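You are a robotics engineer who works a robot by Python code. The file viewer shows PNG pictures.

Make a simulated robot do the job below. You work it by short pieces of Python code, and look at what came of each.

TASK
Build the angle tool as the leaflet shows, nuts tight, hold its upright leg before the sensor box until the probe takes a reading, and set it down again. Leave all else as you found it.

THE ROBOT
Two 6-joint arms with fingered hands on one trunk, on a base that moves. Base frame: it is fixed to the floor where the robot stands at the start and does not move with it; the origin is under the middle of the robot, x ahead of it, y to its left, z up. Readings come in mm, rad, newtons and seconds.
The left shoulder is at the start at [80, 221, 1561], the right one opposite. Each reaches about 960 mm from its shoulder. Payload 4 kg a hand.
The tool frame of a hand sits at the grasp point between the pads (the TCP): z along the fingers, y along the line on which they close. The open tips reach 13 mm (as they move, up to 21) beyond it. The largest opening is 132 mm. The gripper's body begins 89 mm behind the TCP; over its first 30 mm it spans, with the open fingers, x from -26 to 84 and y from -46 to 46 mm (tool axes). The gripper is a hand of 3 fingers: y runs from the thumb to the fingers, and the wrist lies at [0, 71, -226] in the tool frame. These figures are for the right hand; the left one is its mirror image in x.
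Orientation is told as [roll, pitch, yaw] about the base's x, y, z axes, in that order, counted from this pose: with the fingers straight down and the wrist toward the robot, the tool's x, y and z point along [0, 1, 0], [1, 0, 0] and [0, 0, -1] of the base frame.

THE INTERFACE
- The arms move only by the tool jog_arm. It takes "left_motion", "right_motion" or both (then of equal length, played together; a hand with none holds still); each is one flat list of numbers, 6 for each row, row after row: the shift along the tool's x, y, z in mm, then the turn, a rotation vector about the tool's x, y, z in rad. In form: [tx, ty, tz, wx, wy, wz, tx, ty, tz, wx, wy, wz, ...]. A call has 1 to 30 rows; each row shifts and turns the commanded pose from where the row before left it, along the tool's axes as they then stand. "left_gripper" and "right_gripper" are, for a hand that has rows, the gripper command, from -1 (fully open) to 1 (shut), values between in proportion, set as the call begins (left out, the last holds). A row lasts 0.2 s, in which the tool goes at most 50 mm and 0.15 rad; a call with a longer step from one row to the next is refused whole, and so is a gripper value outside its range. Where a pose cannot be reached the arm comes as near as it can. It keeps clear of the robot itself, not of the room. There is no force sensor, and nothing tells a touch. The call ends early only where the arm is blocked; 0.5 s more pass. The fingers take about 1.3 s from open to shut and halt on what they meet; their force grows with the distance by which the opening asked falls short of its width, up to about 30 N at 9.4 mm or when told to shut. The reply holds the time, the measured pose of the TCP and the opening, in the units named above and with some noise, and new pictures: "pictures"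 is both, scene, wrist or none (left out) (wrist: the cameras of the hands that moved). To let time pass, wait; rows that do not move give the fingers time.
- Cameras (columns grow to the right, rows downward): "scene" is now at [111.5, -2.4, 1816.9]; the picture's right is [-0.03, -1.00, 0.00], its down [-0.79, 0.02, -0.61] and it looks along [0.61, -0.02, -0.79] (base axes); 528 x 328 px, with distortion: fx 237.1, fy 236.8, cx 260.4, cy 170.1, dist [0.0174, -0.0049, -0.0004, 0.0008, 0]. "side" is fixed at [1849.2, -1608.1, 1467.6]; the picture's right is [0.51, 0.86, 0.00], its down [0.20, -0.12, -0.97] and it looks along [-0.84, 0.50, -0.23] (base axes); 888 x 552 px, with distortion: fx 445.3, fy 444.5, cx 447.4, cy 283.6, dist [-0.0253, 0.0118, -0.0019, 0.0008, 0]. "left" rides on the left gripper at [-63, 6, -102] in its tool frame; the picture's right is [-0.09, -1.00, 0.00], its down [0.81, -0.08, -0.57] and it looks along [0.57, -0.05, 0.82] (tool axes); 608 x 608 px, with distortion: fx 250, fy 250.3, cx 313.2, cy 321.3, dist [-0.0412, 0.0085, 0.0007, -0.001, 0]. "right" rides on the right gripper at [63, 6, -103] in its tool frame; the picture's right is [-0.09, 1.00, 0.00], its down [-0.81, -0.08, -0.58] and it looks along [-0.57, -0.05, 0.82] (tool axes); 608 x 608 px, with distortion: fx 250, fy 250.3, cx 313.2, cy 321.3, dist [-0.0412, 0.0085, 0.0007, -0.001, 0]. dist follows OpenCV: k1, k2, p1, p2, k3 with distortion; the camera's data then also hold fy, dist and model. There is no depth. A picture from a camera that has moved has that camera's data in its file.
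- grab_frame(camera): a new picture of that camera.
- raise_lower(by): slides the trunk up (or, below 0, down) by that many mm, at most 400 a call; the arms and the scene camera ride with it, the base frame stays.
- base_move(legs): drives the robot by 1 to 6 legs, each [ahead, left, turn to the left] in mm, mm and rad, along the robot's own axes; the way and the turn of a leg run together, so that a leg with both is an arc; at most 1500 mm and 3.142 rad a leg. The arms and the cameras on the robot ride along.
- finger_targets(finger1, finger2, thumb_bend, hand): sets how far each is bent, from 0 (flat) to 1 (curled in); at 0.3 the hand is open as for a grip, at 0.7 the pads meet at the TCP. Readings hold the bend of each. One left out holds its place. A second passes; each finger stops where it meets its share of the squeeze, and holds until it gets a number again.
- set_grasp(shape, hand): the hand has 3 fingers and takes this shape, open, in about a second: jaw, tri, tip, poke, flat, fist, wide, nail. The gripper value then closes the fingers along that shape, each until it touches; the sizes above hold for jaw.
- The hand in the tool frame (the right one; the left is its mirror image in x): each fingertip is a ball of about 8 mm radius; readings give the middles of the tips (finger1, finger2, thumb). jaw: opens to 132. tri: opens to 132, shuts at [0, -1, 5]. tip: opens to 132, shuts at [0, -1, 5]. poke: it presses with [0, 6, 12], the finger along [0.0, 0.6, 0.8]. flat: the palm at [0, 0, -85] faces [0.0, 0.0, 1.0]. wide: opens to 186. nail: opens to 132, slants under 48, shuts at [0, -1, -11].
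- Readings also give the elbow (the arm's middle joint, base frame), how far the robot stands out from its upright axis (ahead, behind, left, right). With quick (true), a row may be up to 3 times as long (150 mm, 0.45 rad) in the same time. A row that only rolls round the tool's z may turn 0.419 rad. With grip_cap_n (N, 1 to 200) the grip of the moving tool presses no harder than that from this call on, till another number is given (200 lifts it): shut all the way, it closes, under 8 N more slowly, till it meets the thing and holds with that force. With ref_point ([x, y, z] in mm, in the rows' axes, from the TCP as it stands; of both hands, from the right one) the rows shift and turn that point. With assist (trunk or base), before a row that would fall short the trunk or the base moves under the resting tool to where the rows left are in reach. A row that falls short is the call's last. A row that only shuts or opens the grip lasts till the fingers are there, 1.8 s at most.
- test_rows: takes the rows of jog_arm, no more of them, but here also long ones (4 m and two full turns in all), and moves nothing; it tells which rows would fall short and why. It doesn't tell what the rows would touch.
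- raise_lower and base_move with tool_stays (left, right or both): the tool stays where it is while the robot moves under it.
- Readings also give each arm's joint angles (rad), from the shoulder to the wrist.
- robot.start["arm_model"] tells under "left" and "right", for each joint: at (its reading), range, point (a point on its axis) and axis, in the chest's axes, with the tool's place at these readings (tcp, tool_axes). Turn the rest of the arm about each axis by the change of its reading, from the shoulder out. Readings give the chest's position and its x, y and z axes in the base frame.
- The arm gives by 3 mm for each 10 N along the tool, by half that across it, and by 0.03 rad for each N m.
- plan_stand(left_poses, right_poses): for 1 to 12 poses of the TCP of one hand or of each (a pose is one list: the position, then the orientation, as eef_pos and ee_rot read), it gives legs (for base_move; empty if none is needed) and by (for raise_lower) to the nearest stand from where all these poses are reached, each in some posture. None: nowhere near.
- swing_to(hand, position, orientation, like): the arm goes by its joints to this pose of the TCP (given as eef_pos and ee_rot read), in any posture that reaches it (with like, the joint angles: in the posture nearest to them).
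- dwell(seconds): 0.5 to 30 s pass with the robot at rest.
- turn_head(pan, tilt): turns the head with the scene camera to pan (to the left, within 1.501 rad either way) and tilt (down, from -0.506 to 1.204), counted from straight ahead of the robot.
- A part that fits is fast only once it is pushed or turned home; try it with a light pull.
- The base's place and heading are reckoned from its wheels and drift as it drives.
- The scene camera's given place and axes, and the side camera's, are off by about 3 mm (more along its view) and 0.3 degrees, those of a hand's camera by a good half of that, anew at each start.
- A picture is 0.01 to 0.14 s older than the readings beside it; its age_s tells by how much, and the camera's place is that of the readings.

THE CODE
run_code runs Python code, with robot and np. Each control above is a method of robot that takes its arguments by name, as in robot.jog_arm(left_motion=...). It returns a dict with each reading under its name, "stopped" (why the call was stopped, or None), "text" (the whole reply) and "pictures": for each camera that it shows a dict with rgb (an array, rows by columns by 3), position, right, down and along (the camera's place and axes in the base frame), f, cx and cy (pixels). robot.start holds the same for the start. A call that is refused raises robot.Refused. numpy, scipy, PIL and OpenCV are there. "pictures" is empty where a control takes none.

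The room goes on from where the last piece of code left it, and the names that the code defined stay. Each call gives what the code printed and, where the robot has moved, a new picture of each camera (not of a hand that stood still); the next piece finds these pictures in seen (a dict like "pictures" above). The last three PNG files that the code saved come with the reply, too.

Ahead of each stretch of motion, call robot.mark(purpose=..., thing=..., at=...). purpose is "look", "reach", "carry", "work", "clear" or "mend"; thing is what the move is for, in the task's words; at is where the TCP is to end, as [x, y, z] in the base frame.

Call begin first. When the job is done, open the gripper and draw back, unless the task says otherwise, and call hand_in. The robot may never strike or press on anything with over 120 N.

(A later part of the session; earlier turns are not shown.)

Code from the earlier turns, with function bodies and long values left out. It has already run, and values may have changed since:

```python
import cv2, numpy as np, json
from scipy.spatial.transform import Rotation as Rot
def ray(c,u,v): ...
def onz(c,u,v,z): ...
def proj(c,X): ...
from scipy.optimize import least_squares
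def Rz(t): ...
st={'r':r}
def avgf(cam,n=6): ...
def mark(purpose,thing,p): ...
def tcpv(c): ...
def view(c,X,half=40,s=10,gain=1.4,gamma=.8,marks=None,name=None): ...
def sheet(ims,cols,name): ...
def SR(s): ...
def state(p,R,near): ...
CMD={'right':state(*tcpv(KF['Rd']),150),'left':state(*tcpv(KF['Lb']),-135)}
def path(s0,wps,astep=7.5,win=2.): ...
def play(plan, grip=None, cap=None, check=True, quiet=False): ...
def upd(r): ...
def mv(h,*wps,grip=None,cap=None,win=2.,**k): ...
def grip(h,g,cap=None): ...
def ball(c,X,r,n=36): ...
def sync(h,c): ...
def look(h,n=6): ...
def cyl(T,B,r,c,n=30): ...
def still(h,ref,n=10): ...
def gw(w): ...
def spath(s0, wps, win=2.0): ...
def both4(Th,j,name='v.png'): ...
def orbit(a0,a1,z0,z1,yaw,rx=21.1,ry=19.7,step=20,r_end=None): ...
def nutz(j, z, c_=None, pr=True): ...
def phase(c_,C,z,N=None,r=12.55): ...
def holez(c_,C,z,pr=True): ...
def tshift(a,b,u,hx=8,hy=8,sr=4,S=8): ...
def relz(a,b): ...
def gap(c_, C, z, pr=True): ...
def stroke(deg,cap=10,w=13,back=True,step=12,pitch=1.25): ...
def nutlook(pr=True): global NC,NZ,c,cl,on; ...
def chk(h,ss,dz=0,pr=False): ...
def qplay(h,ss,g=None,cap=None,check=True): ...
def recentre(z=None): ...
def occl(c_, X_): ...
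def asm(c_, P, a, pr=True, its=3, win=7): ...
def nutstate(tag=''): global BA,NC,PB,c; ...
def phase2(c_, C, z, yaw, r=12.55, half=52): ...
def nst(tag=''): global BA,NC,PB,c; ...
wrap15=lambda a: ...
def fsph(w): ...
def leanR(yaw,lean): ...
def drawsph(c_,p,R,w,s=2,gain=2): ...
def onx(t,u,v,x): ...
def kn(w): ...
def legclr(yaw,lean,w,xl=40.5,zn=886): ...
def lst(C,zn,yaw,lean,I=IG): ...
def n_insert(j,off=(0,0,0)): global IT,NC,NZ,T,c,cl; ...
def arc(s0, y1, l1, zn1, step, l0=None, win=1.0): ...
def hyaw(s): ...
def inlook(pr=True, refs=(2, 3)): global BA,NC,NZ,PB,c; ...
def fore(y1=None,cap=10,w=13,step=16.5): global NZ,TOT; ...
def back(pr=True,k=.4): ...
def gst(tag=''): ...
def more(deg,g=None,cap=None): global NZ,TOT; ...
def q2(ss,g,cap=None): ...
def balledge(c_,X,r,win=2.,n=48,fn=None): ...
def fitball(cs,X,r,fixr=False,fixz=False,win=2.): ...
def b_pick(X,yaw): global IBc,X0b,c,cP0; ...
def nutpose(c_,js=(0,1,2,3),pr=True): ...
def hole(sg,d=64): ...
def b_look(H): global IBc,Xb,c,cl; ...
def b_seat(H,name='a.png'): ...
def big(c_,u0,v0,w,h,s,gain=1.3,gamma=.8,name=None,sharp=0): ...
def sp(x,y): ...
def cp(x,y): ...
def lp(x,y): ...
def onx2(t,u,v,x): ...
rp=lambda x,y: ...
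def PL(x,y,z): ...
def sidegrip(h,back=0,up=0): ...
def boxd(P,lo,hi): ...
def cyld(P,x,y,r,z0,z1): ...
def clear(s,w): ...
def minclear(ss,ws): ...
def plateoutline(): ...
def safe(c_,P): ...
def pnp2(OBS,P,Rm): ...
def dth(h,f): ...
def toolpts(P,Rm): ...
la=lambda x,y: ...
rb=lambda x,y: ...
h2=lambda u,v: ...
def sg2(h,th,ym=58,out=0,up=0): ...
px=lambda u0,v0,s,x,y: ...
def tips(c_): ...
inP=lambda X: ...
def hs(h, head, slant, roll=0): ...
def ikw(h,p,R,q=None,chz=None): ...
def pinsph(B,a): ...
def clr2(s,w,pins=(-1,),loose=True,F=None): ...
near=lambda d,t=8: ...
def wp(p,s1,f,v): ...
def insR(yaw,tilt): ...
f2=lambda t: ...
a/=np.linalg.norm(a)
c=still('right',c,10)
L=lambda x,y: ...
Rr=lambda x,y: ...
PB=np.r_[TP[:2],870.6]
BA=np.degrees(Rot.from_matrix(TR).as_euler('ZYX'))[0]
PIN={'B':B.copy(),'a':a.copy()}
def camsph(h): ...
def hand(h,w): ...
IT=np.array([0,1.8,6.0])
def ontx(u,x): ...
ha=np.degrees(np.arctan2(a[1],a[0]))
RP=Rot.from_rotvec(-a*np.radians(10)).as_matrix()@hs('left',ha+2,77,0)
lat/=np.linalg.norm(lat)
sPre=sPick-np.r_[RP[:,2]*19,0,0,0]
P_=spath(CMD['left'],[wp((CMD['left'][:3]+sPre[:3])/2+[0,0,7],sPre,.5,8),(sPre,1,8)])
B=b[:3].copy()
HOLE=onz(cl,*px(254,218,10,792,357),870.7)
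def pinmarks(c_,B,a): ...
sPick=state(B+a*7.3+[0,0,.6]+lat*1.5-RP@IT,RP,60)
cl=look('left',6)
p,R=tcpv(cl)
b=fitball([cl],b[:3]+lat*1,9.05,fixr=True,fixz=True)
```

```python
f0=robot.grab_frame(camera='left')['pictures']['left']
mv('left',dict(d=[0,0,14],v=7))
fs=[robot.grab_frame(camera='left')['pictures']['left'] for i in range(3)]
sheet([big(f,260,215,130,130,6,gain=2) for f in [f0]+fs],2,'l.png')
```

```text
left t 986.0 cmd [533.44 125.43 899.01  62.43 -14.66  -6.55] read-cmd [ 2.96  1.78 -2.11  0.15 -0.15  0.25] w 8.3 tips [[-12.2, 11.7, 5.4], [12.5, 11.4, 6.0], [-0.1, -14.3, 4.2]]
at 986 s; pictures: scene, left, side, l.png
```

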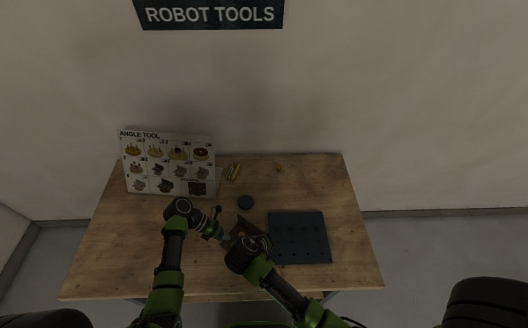

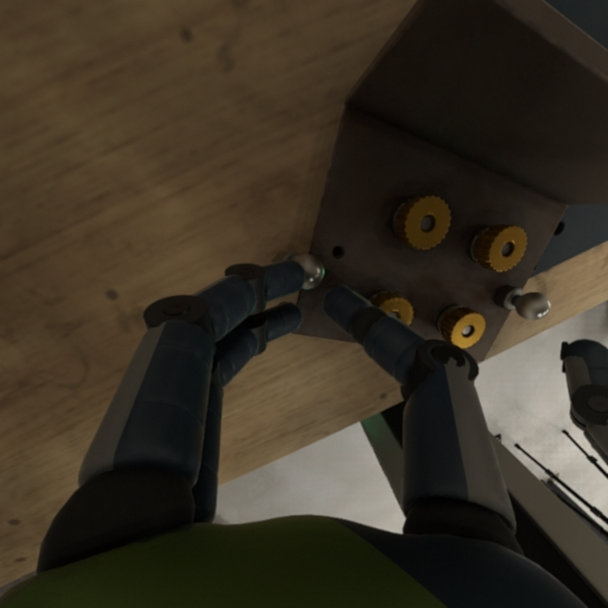

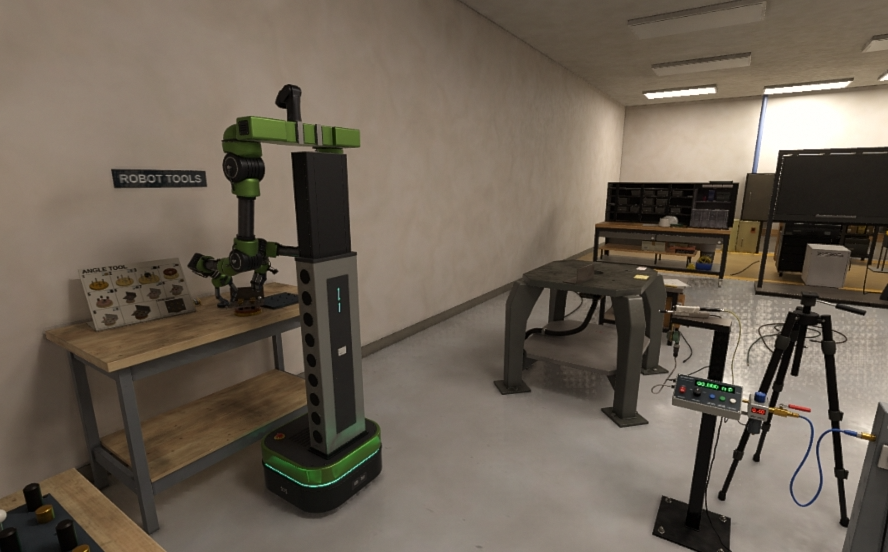

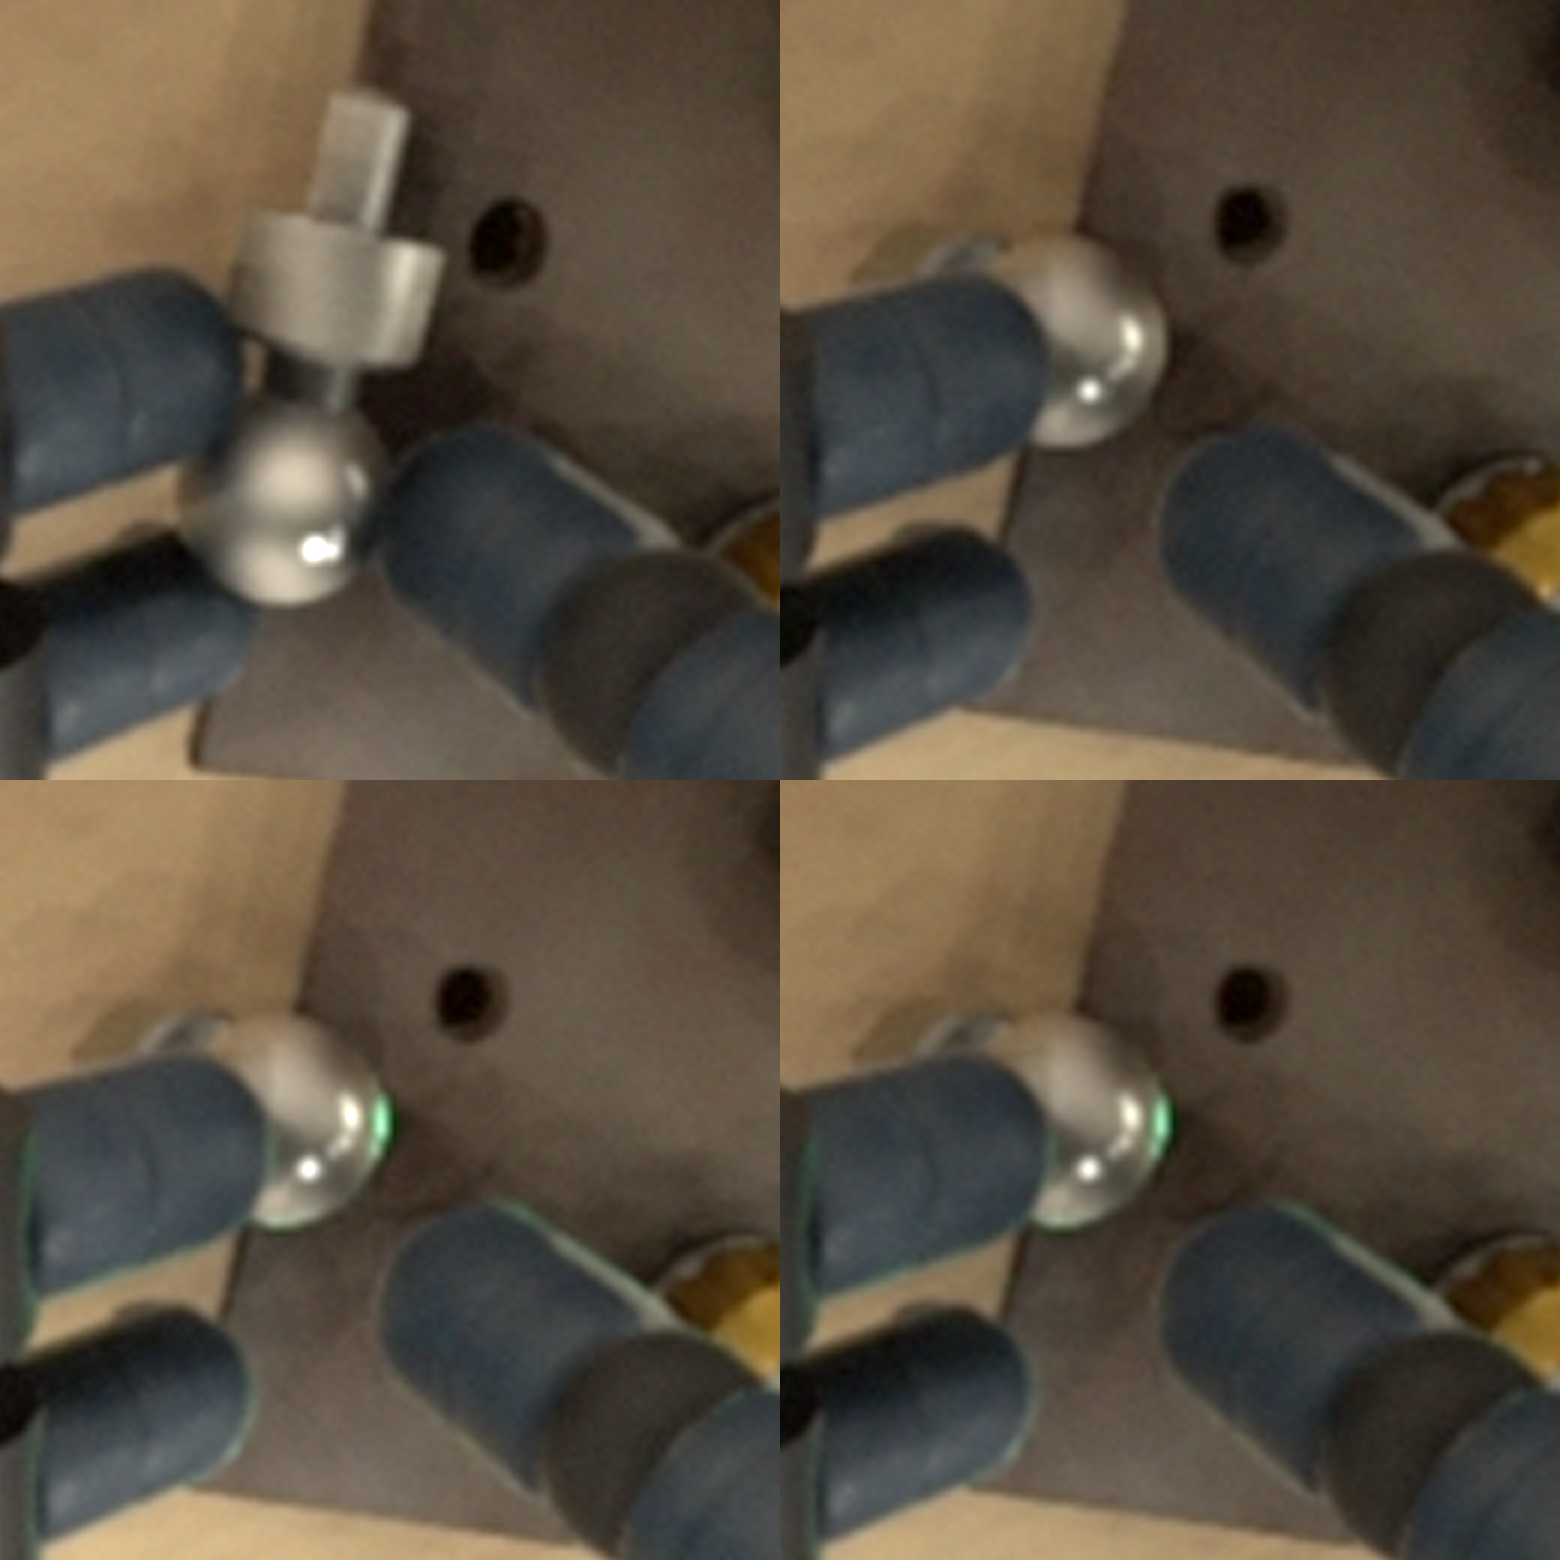

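```python
cl=look('left',12);c=still('right',c,10)
big(cl,255,225,100,80,14,gain=2.2,name='l.png');big(cl,280,0,328,380,4,gain=2,name='l2.png')
sc=avgf('scene',10);big(sc,200,212,60,50,20,gain=2,name='s.png');
```

```text
loc n 386 err [0.04 0.1 ] sd [0.13 0.07 0.06 0.26 0.52 0.22]
vis left [534.07 126.32 898.8 ] [-12.52  10.24  62.23] d [-4.1  -1.22  0.31  1.09 -0.96  0.57]
at 986 s; pictures: l.png, l2.png, s.png
```

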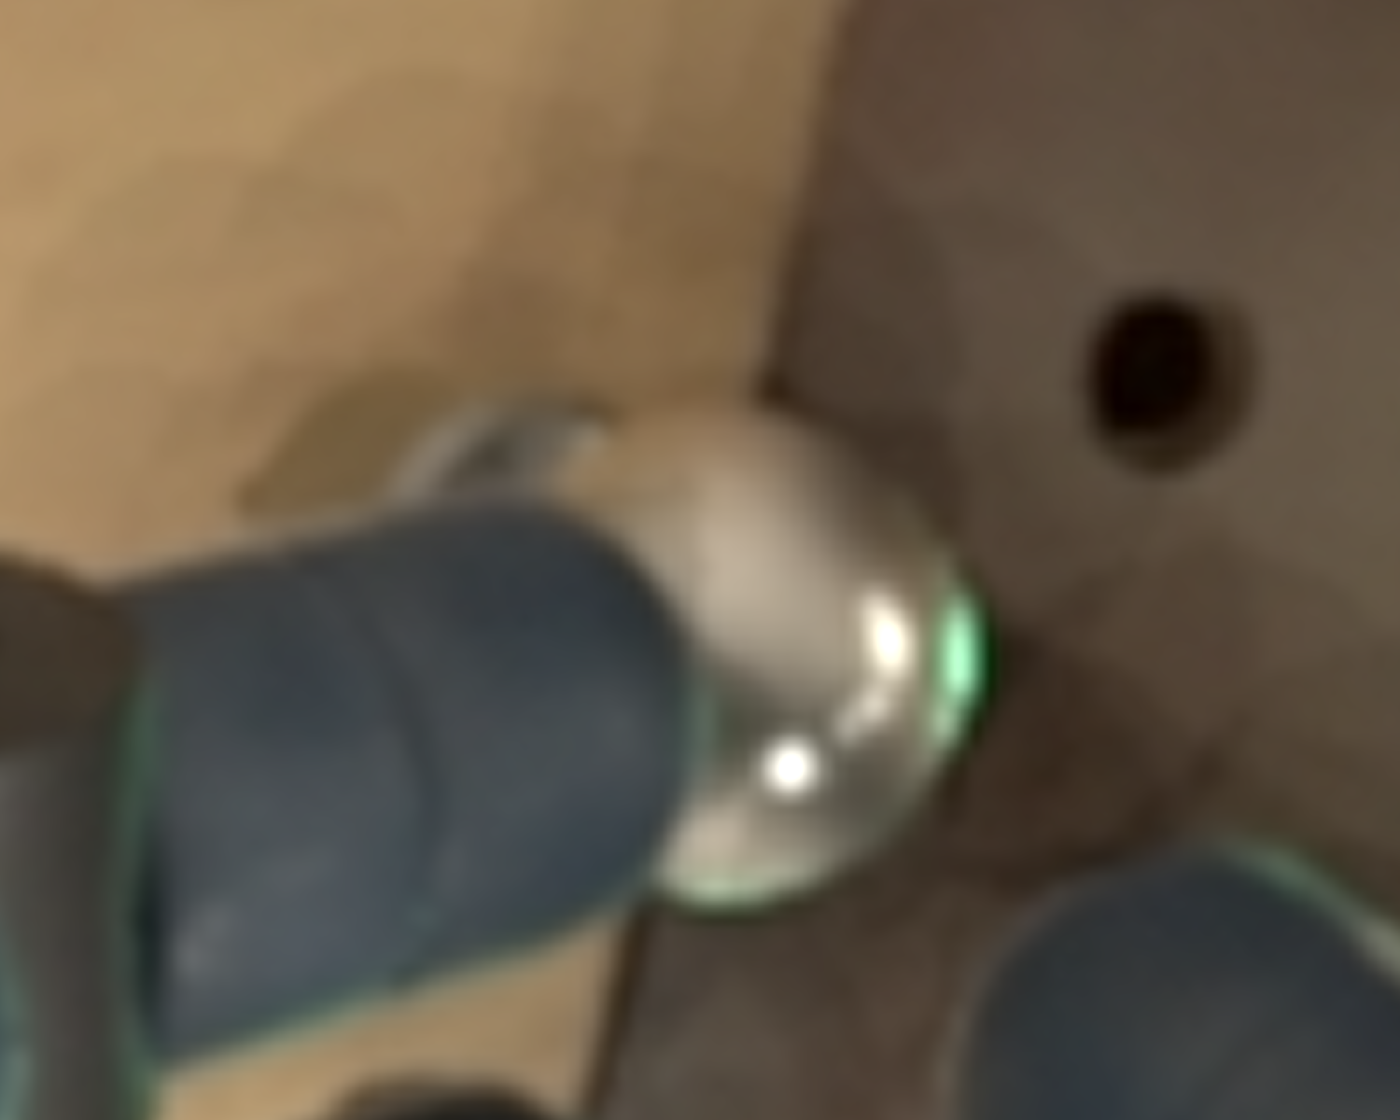

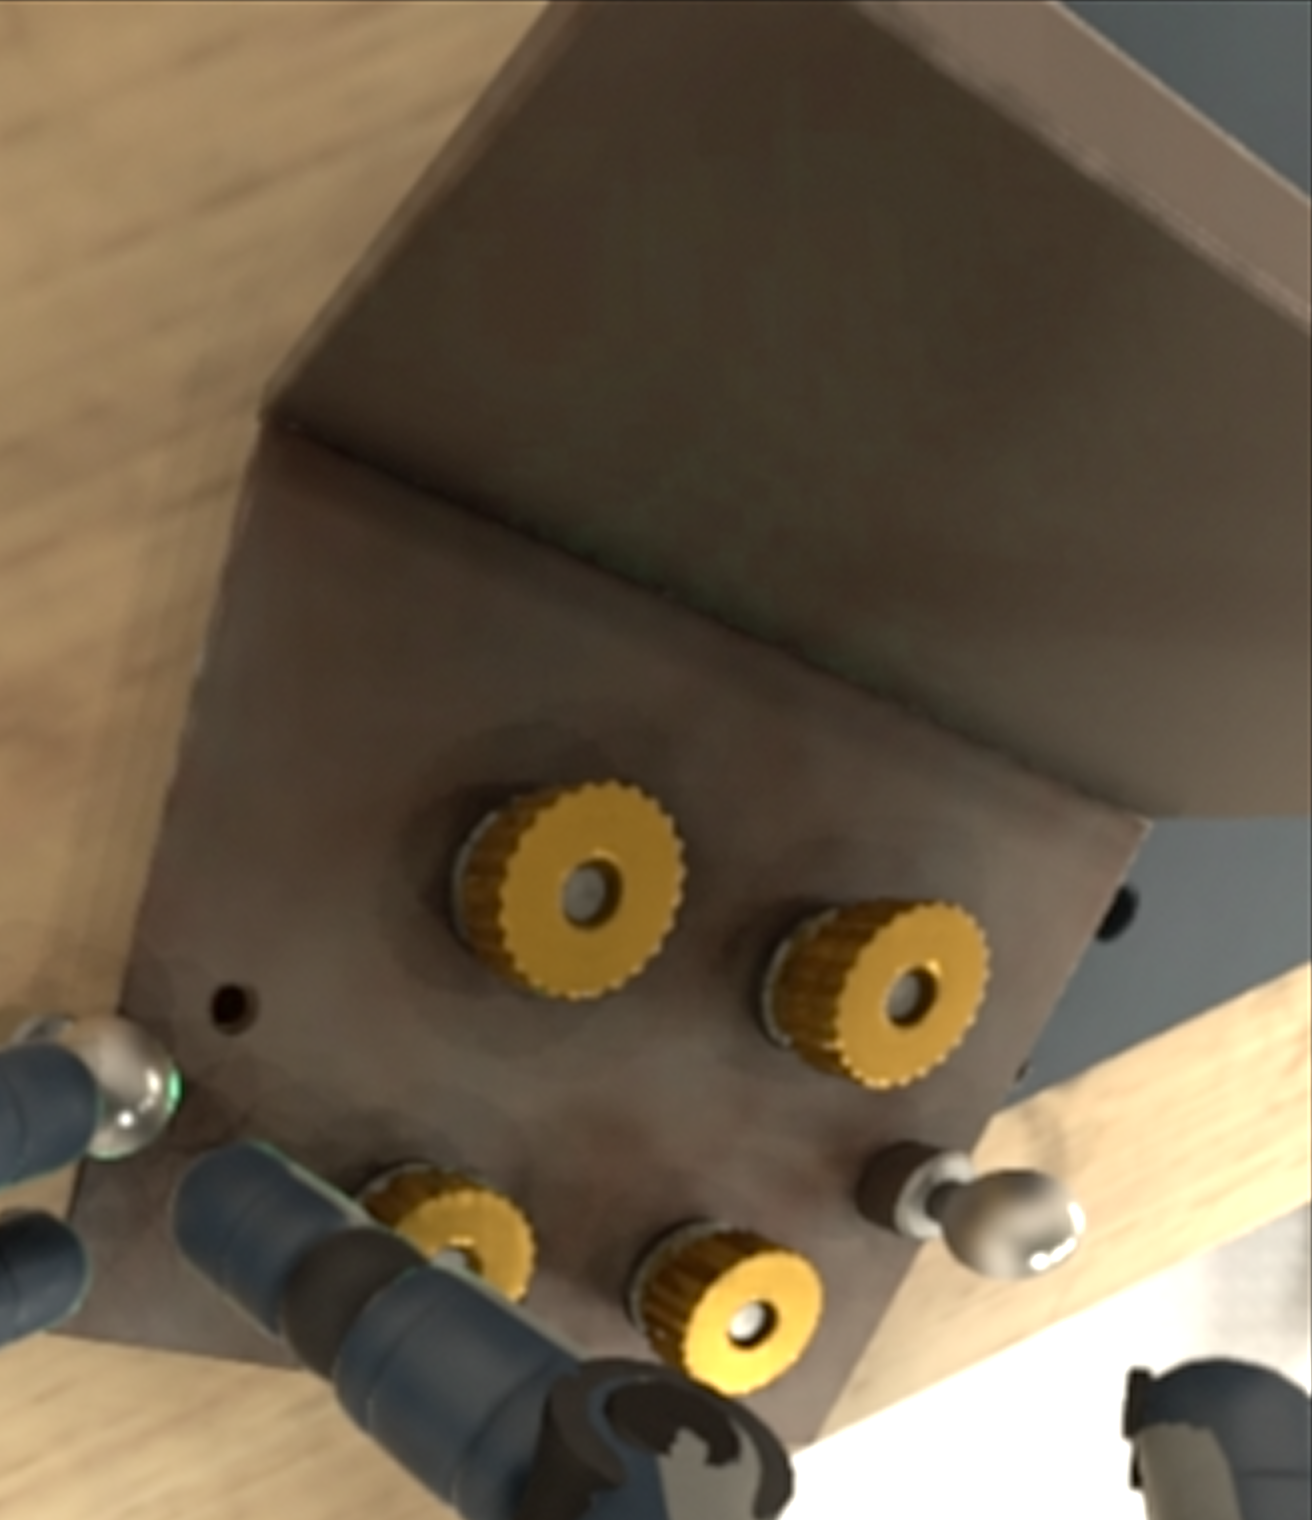

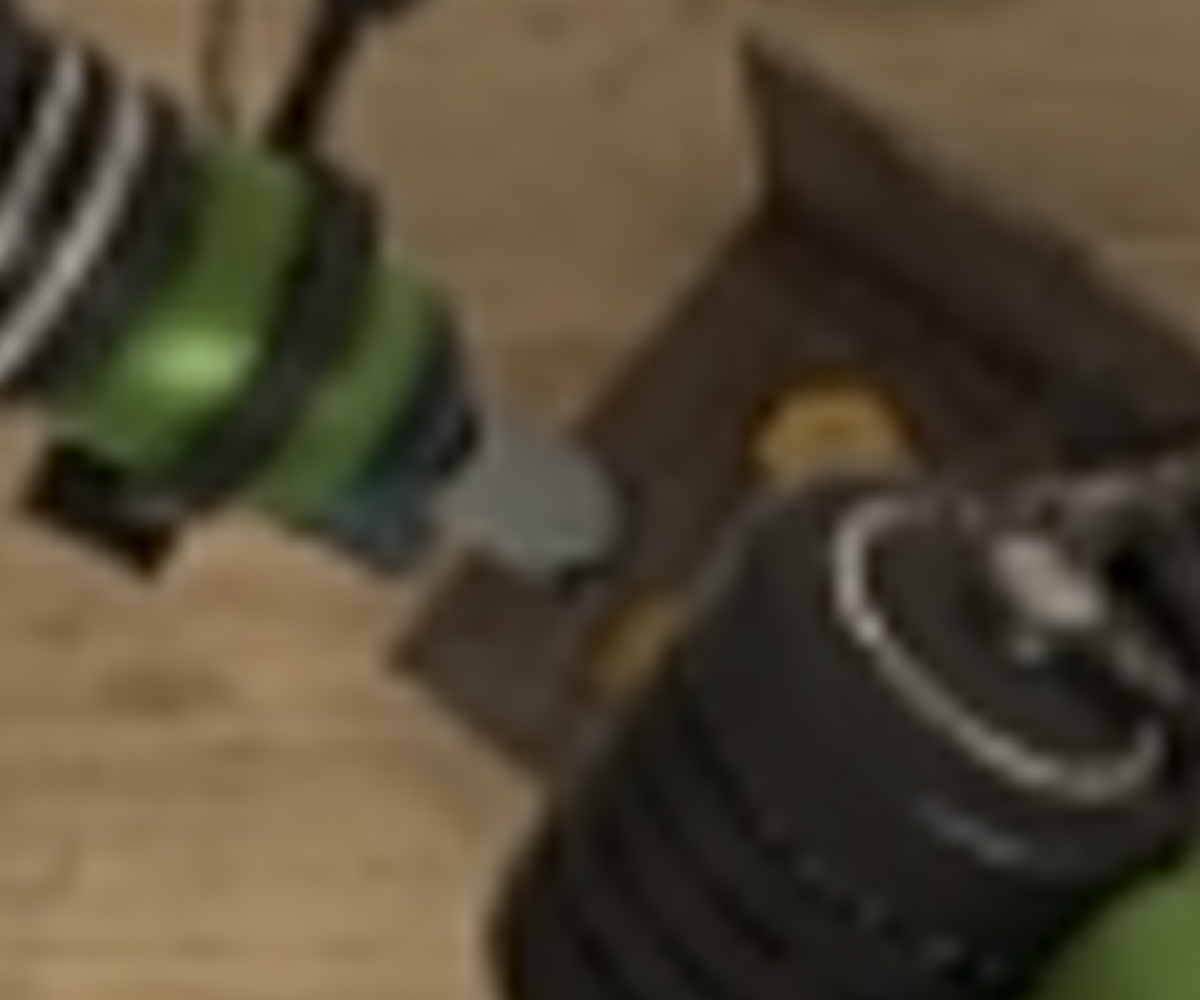

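```python
L=lambda x,y:px(280,0,4,x,y)
OBS=[(cl,(66.5,79.6,0),L(262,412)),(cl,(66.5,-79.6,0),L(1150,822)),(cl,(26,28,18.9),L(594,890)),(cl,(26,-28,18.9),L(913,996)),(cl,(-26,-28,18.9),L(752,1324)),(cl,(0,63.5,0),px(255,225,14,1175,380)),(cl,(0,-63.5,23),L(1012,1224))]
TP,TR=pnp2(OBS,PB.copy(),Rz(np.radians(BA)))
def flatfit(OBS,z=870.6):
    s=least_squares(lambda q:np.concatenate([proj(c_,np.r_[q[:2],z]+Rz(np.radians(q[2]))@np.array(X_,float))-u for c_,X_,u in OBS]),[*PB[:2],BA],loss='soft_l1',f_scale=.7);print('flat',s.x,s.fun.round(1));return np.r_[s.x[:2],z],s.x[2]
PB,BA=flatfit(OBS)
E=np.array([px(255,225,14,*u) for u in((740,400),(830,425),(930,505),(985,620),(975,740),(900,845),(800,900),(720,912),(665,895),(640,415),(580,460))])
D=np.array([ray(cl,*u)[1] for u in E]);D/=np.linalg.norm(D,axis=1,keepdims=True)
d0=D.mean(0);s=least_squares(lambda X:np.linalg.norm(np.cross(D,X-cl['position']),axis=1)-9.05,cl['position']+d0/np.linalg.norm(d0)*135,bounds=([400,0,860],[700,300,900]));B=s.x;print(B,inP(B),s.fun.round(2))
tips(cl)
p,R=tcpv(cl);print([np.linalg.norm(p+R@(np.array(t)+[0,1.8,1.8])-B).round(1) for t in st['r']['left_fingertips']])
ims=[]
for el in(20,35,50,65):
    az=np.radians(BA+85);a=np.array([np.cos(az)*np.cos(np.radians(el)),np.sin(az)*np.cos(np.radians(el)),-np.sin(np.radians(el))]);ims.append(view(cl,B+a*8,half=32,s=11,gain=2.2,marks=pinmarks(cl,B,a)))
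sheet(ims,2,'l.png')
sd=avgf('side',10);big(sd,205,275,70,50,20,gain=1.8,name='s.png');
```

```text
plate [509.18  49.89 870.78] ypr [-37.07   0.82  -0.3 ] res [ 0.5  0.1 -0.1 -1.1 -0.  -0.2 -0.5  0.9  0.1  0.7 -0.2 -0.2  0.2 -0.2]
flat [509.24  49.77 -36.75] [ 0.5 -0.4  0.7 -2.2  0.2  0.4 -0.5  0.9 -0.4  0.3 -0.2  0.3 -0.3 -0.6]
[548.14 122.16 884.21] [-12.14  81.27 884.21] [ 0.07 -0.12 -0.17  0.09  0.13 -0.06 -0.03  0.12 -0.12  0.19 -0.09]
left [ 0.63  0.9  -0.21  0.1  -0.18  0.18] [0.67, 0.67, 0.67]
   [-14.48  90.16 892.18]
   [-37.96  85.08 886.38]
   [-22.37  62.75 895.37]
[np.float64(12.5), np.float64(26.3), np.float64(23.5)]
at 986 s; pictures: l.png, s.png
```

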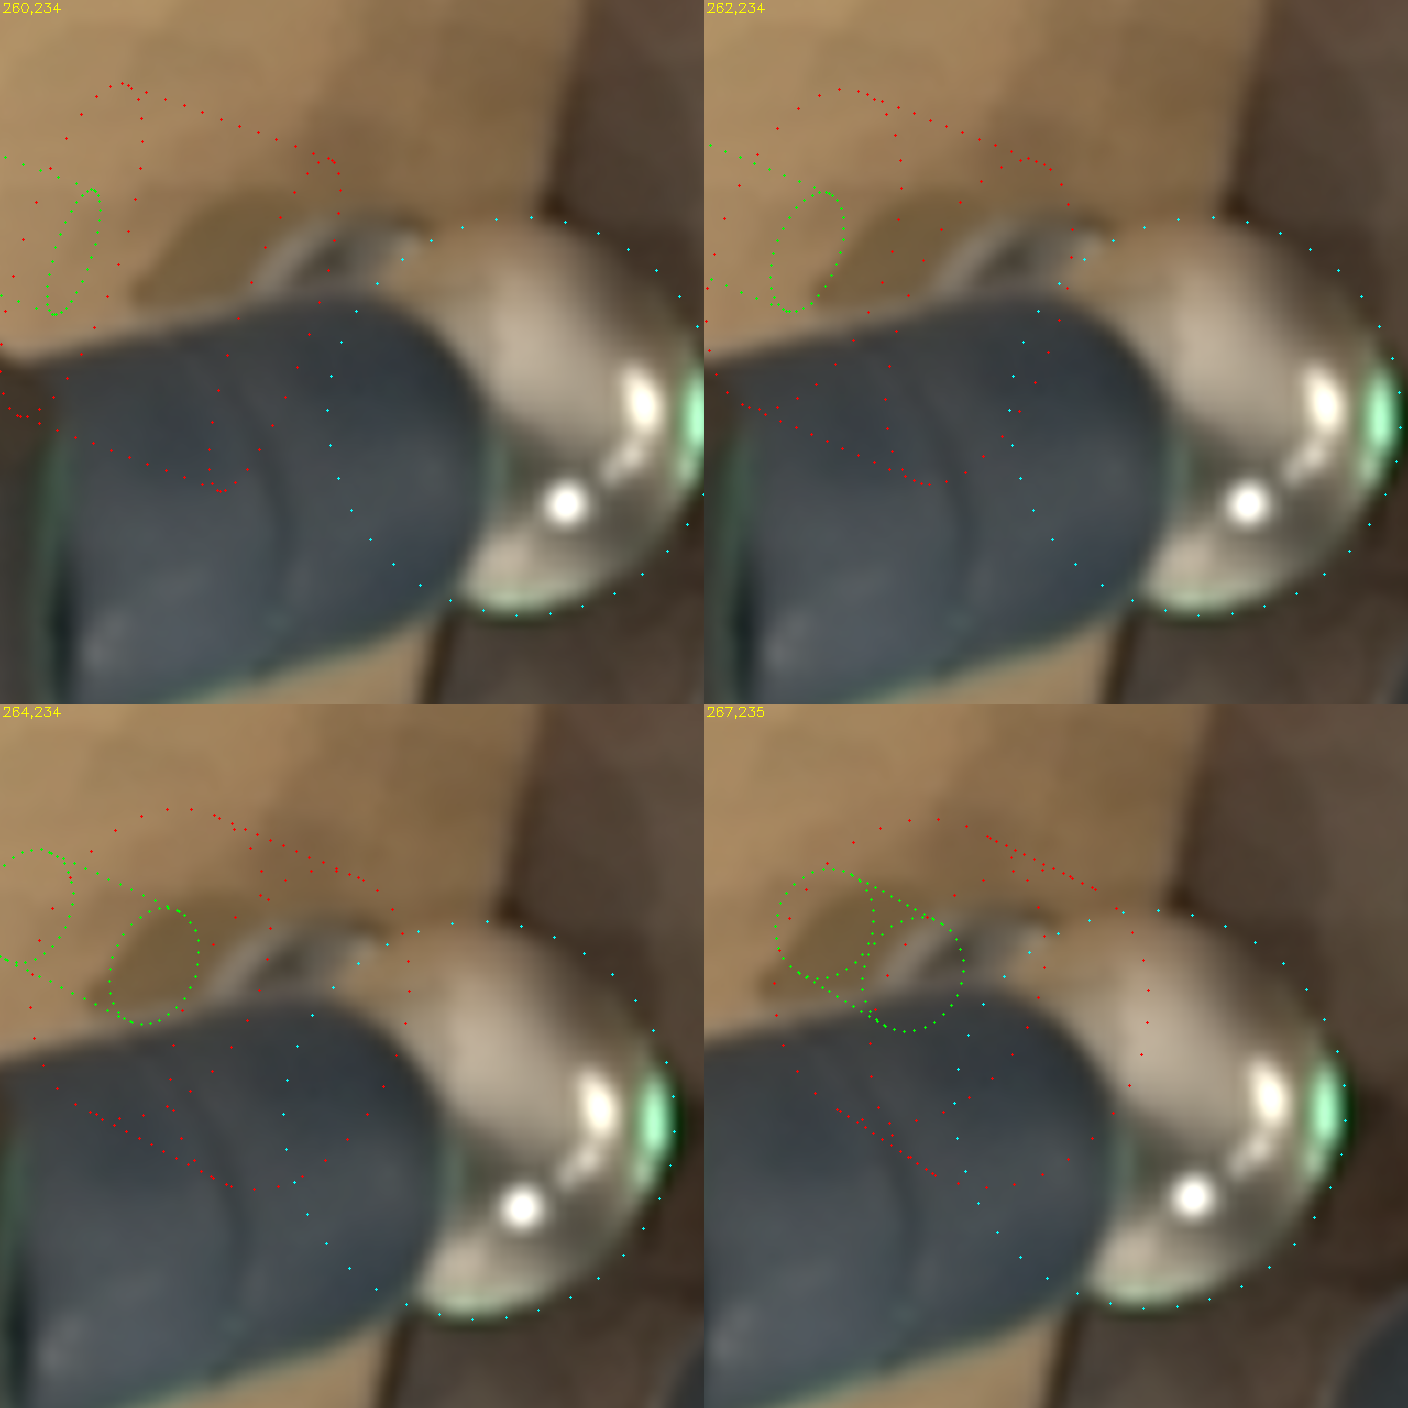

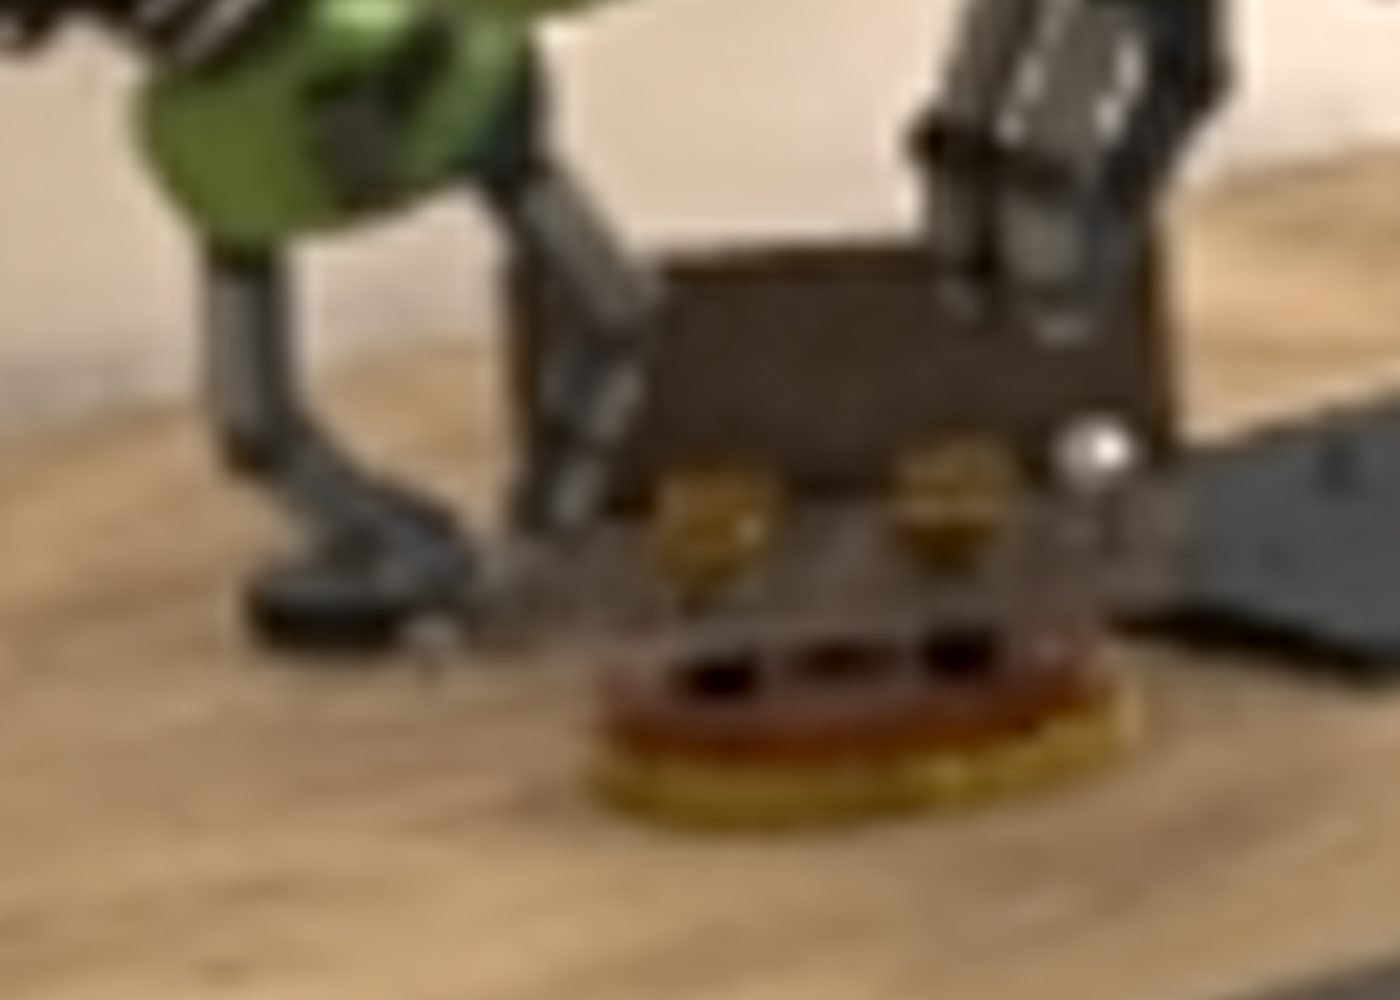

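```python
for z in(878.5,879.6,881):
    s2=least_squares(lambda X:np.linalg.norm(np.cross(D,np.r_[X[:2],z]-cl['position']),axis=1)-X[2],[*B[:2],9]);B=np.r_[s2.x[:2],z]
    print(z,inP(B),'r',s2.x[2].round(2),'in hand',R.T@(B-p),[np.linalg.norm(p+R@(np.array(t)+[0,1.8,1.8])-B).round(1) for t in st['r']['left_fingertips']])
    if z==879.6: B0=B.copy()
B=B0
# edge of the plate next to the ball
for u in((850,10),(800,200),(765,370),(640,920),(590,1100)): print(inP(onz(cl,*px(255,225,14,*u),870.6)))
ims=[]
for el,az in((45,110),(55,110),(55,125),(65,125)):
    az=np.radians(BA+az);a=np.array([np.cos(az)*np.cos(np.radians(el)),np.sin(az)*np.cos(np.radians(el)),-np.sin(np.radians(el))]);ims.append(view(cl,B+a*8,half=32,s=11,gain=2.2,marks=pinmarks(cl,B,a)+[(ball(cl,p+R@(np.array(st['r']['left_fingertips'][0])+[0,1.8,1.8]),8),(255,0,255))]))
sheet(ims,2,'l.png')
```

```text
878.5 [-13.14  80.   878.5 ] r 9.46 in hand [-8.63  5.35 22.06] [np.float64(17.3), np.float64(26.7), np.float64(25.5)]
879.6 [-12.95  80.24 879.6 ] r 9.38 in hand [-9.1   5.36 21.01] [np.float64(16.3), np.float64(26.5), np.float64(25.0)]
881 [-12.7   80.56 881.  ] r 9.28 in hand [-9.69  5.38 19.69] [np.float64(15.1), np.float64(26.4), np.float64(24.5)]
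[ 10.47  79.9  870.6 ]
[  3.3   80.07 870.6 ]
[ -3.22  79.85 870.6 ]
[-25.89  79.57 870.6 ]
[-33.93  79.85 870.6 ]
at 986 s; pictures: l.png
```

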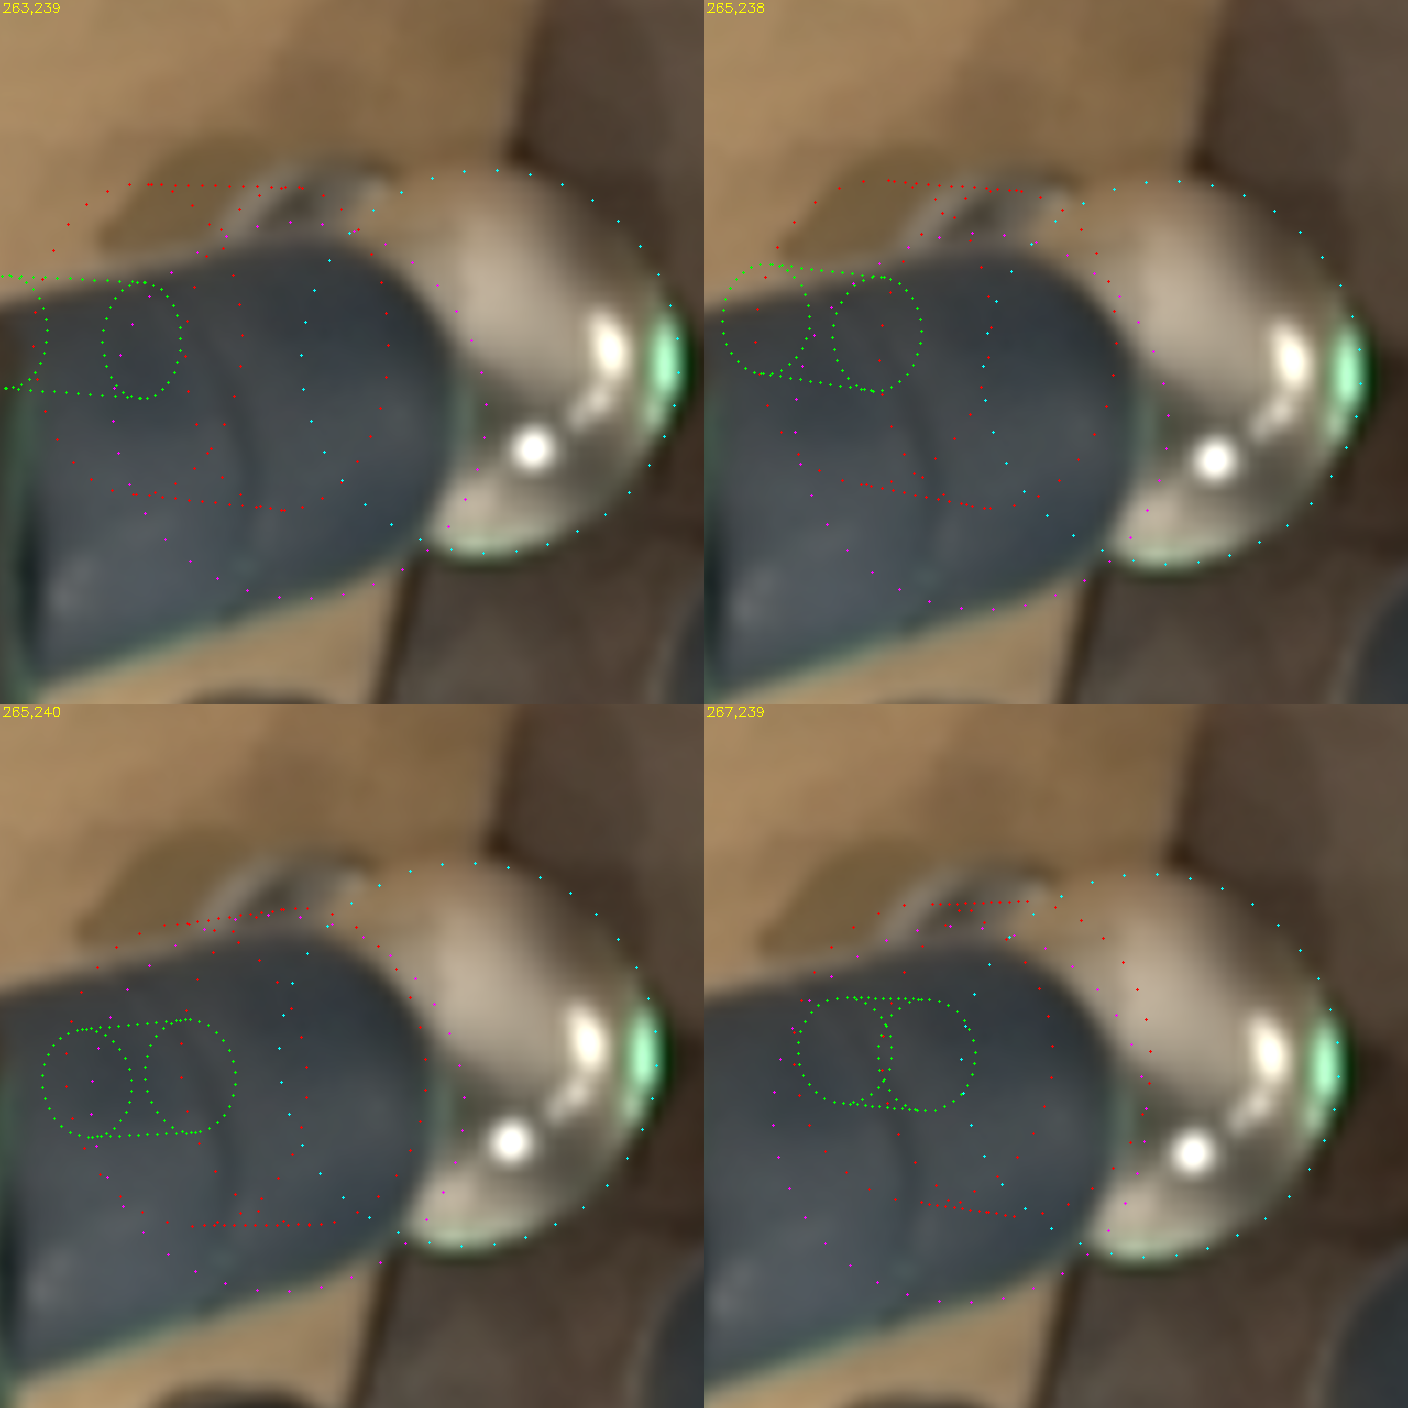

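```python
sync('left',cl);s0=CMD['left'].copy();R=SR(s0)
P_=path(s0,[dict(p=s0[:3]+R@np.array(d_),v=3.5) for d_ in((-3.8,2.0,2.6),(-6.8,3.4,6.5),(-9,3.8,11),(-10,3.4,15.3))],win=1.)
print(len(P_),near(clr2(P_[-1],20,loose=False),6))
r=upd(robot.finger_targets(thumb_bend=.625,hand='left'));print(r['left_fingertips'])
play({'left':P_})
fs=[robot.grab_frame(camera='left')['pictures']['left'] for i in range(4)]
sheet([big(f,250,230,130,130,6,gain=2) for f in (fs[0],fs[-1])],2,'l.png')
```

```text
7 {'plate': 2.4}
[[-12.2, 11.9, 4.2], [12.5, 11.4, 6.0], [-0.2, -22.1, 3.7]]
left t 989.4 cmd [546.14 121.18 885.63  62.53 -14.83  -6.37] read-cmd [ 3.61 -0.19  0.07  0.05 -0.03 -0.03] w 21.7 tips [[-11.7, 11.7, 6.8], [12.5, 11.4, 6.0], [-0.2, -22.1, 3.7]]
at 989 s; pictures: scene, left, side, l.png
```

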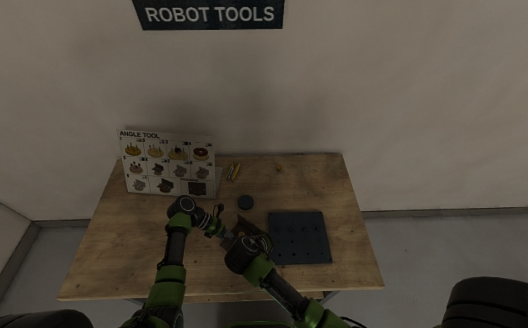

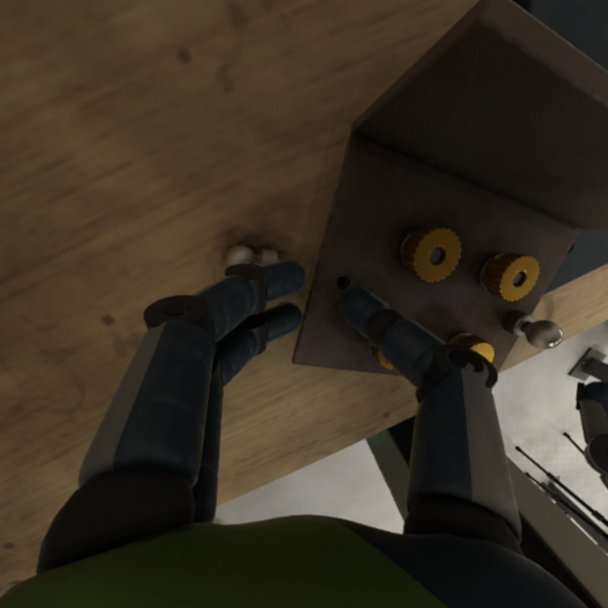

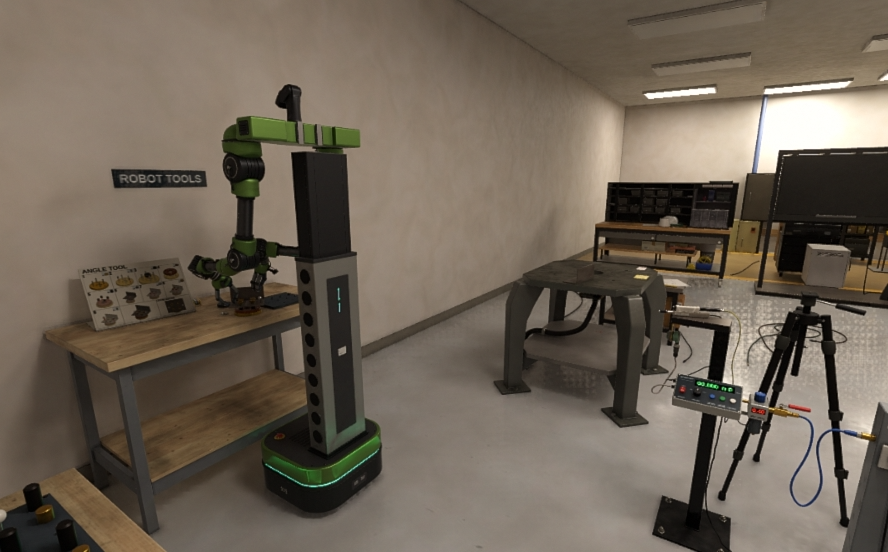

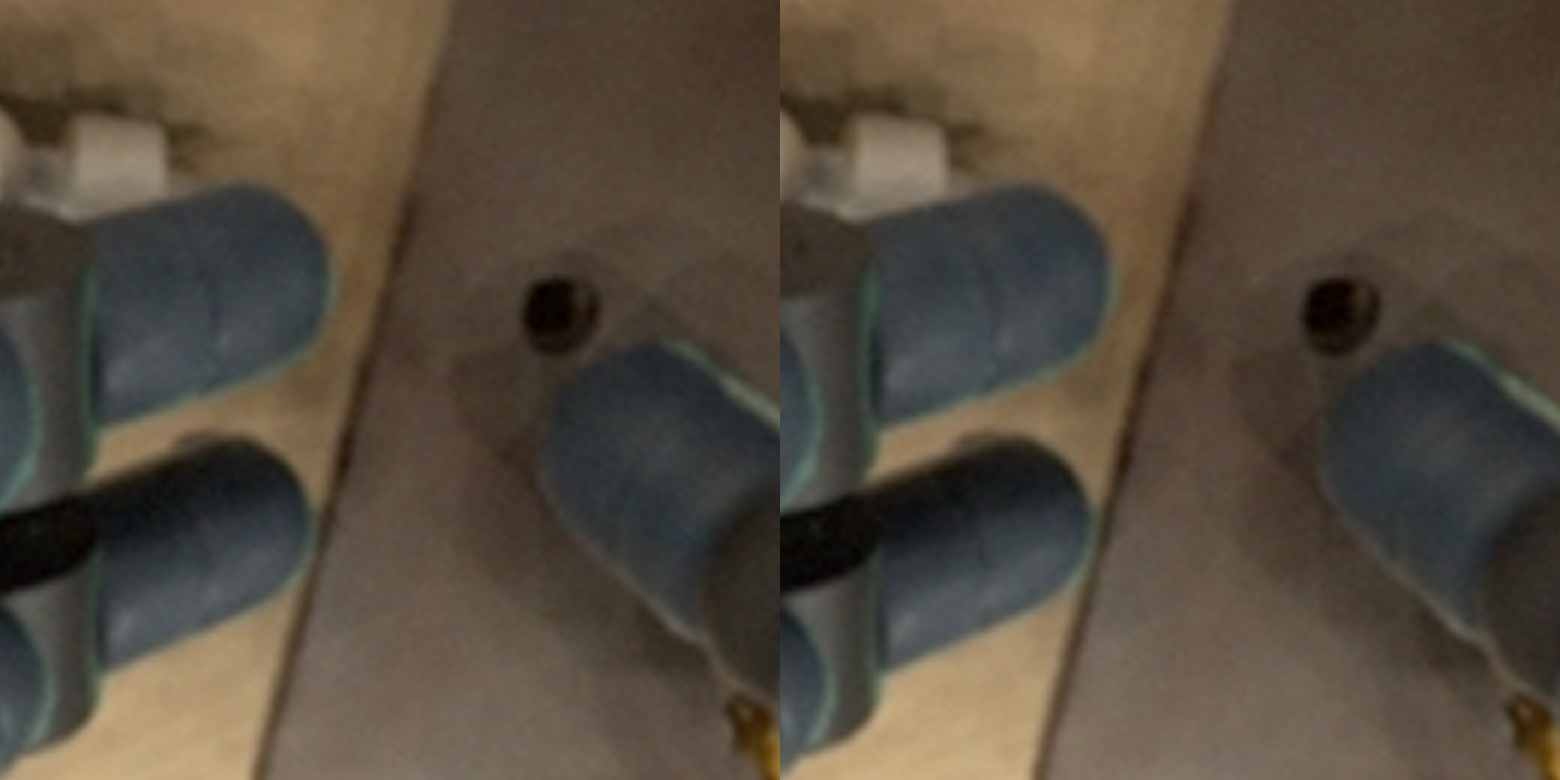

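```python
cl=look('left',12)
big(cl,205,225,110,70,13,gain=2.2,name='l.png')
b=fitball([cl],onz(cl,238,258,829.3),9.05,fixr=True,fixz=True);print(b,inP(b))
print(nutpose(cl,js=(0,1,3)))
```

```text
loc n 371 err [0.04 0.11] sd [0.12 0.07 0.07 0.26 0.52 0.24]
vis left [546.9  120.41 886.37] [-12.54  10.22  62.24] d [-2.76 -1.17 -0.9   1.49 -0.27 -1.06]
[574.8  148.8  829.3    9.05   0.1 ] [ -6.72 118.57 829.3 ]
plate from nuts [509.55  50.4  -36.41] res [ 0.1  0.1 -0.2  0.1  0.  -0.1]
(array([509.55,  50.4 , 871.3 ]), np.float64(-36.40720313798455))
at 989 s; pictures: l.png
```

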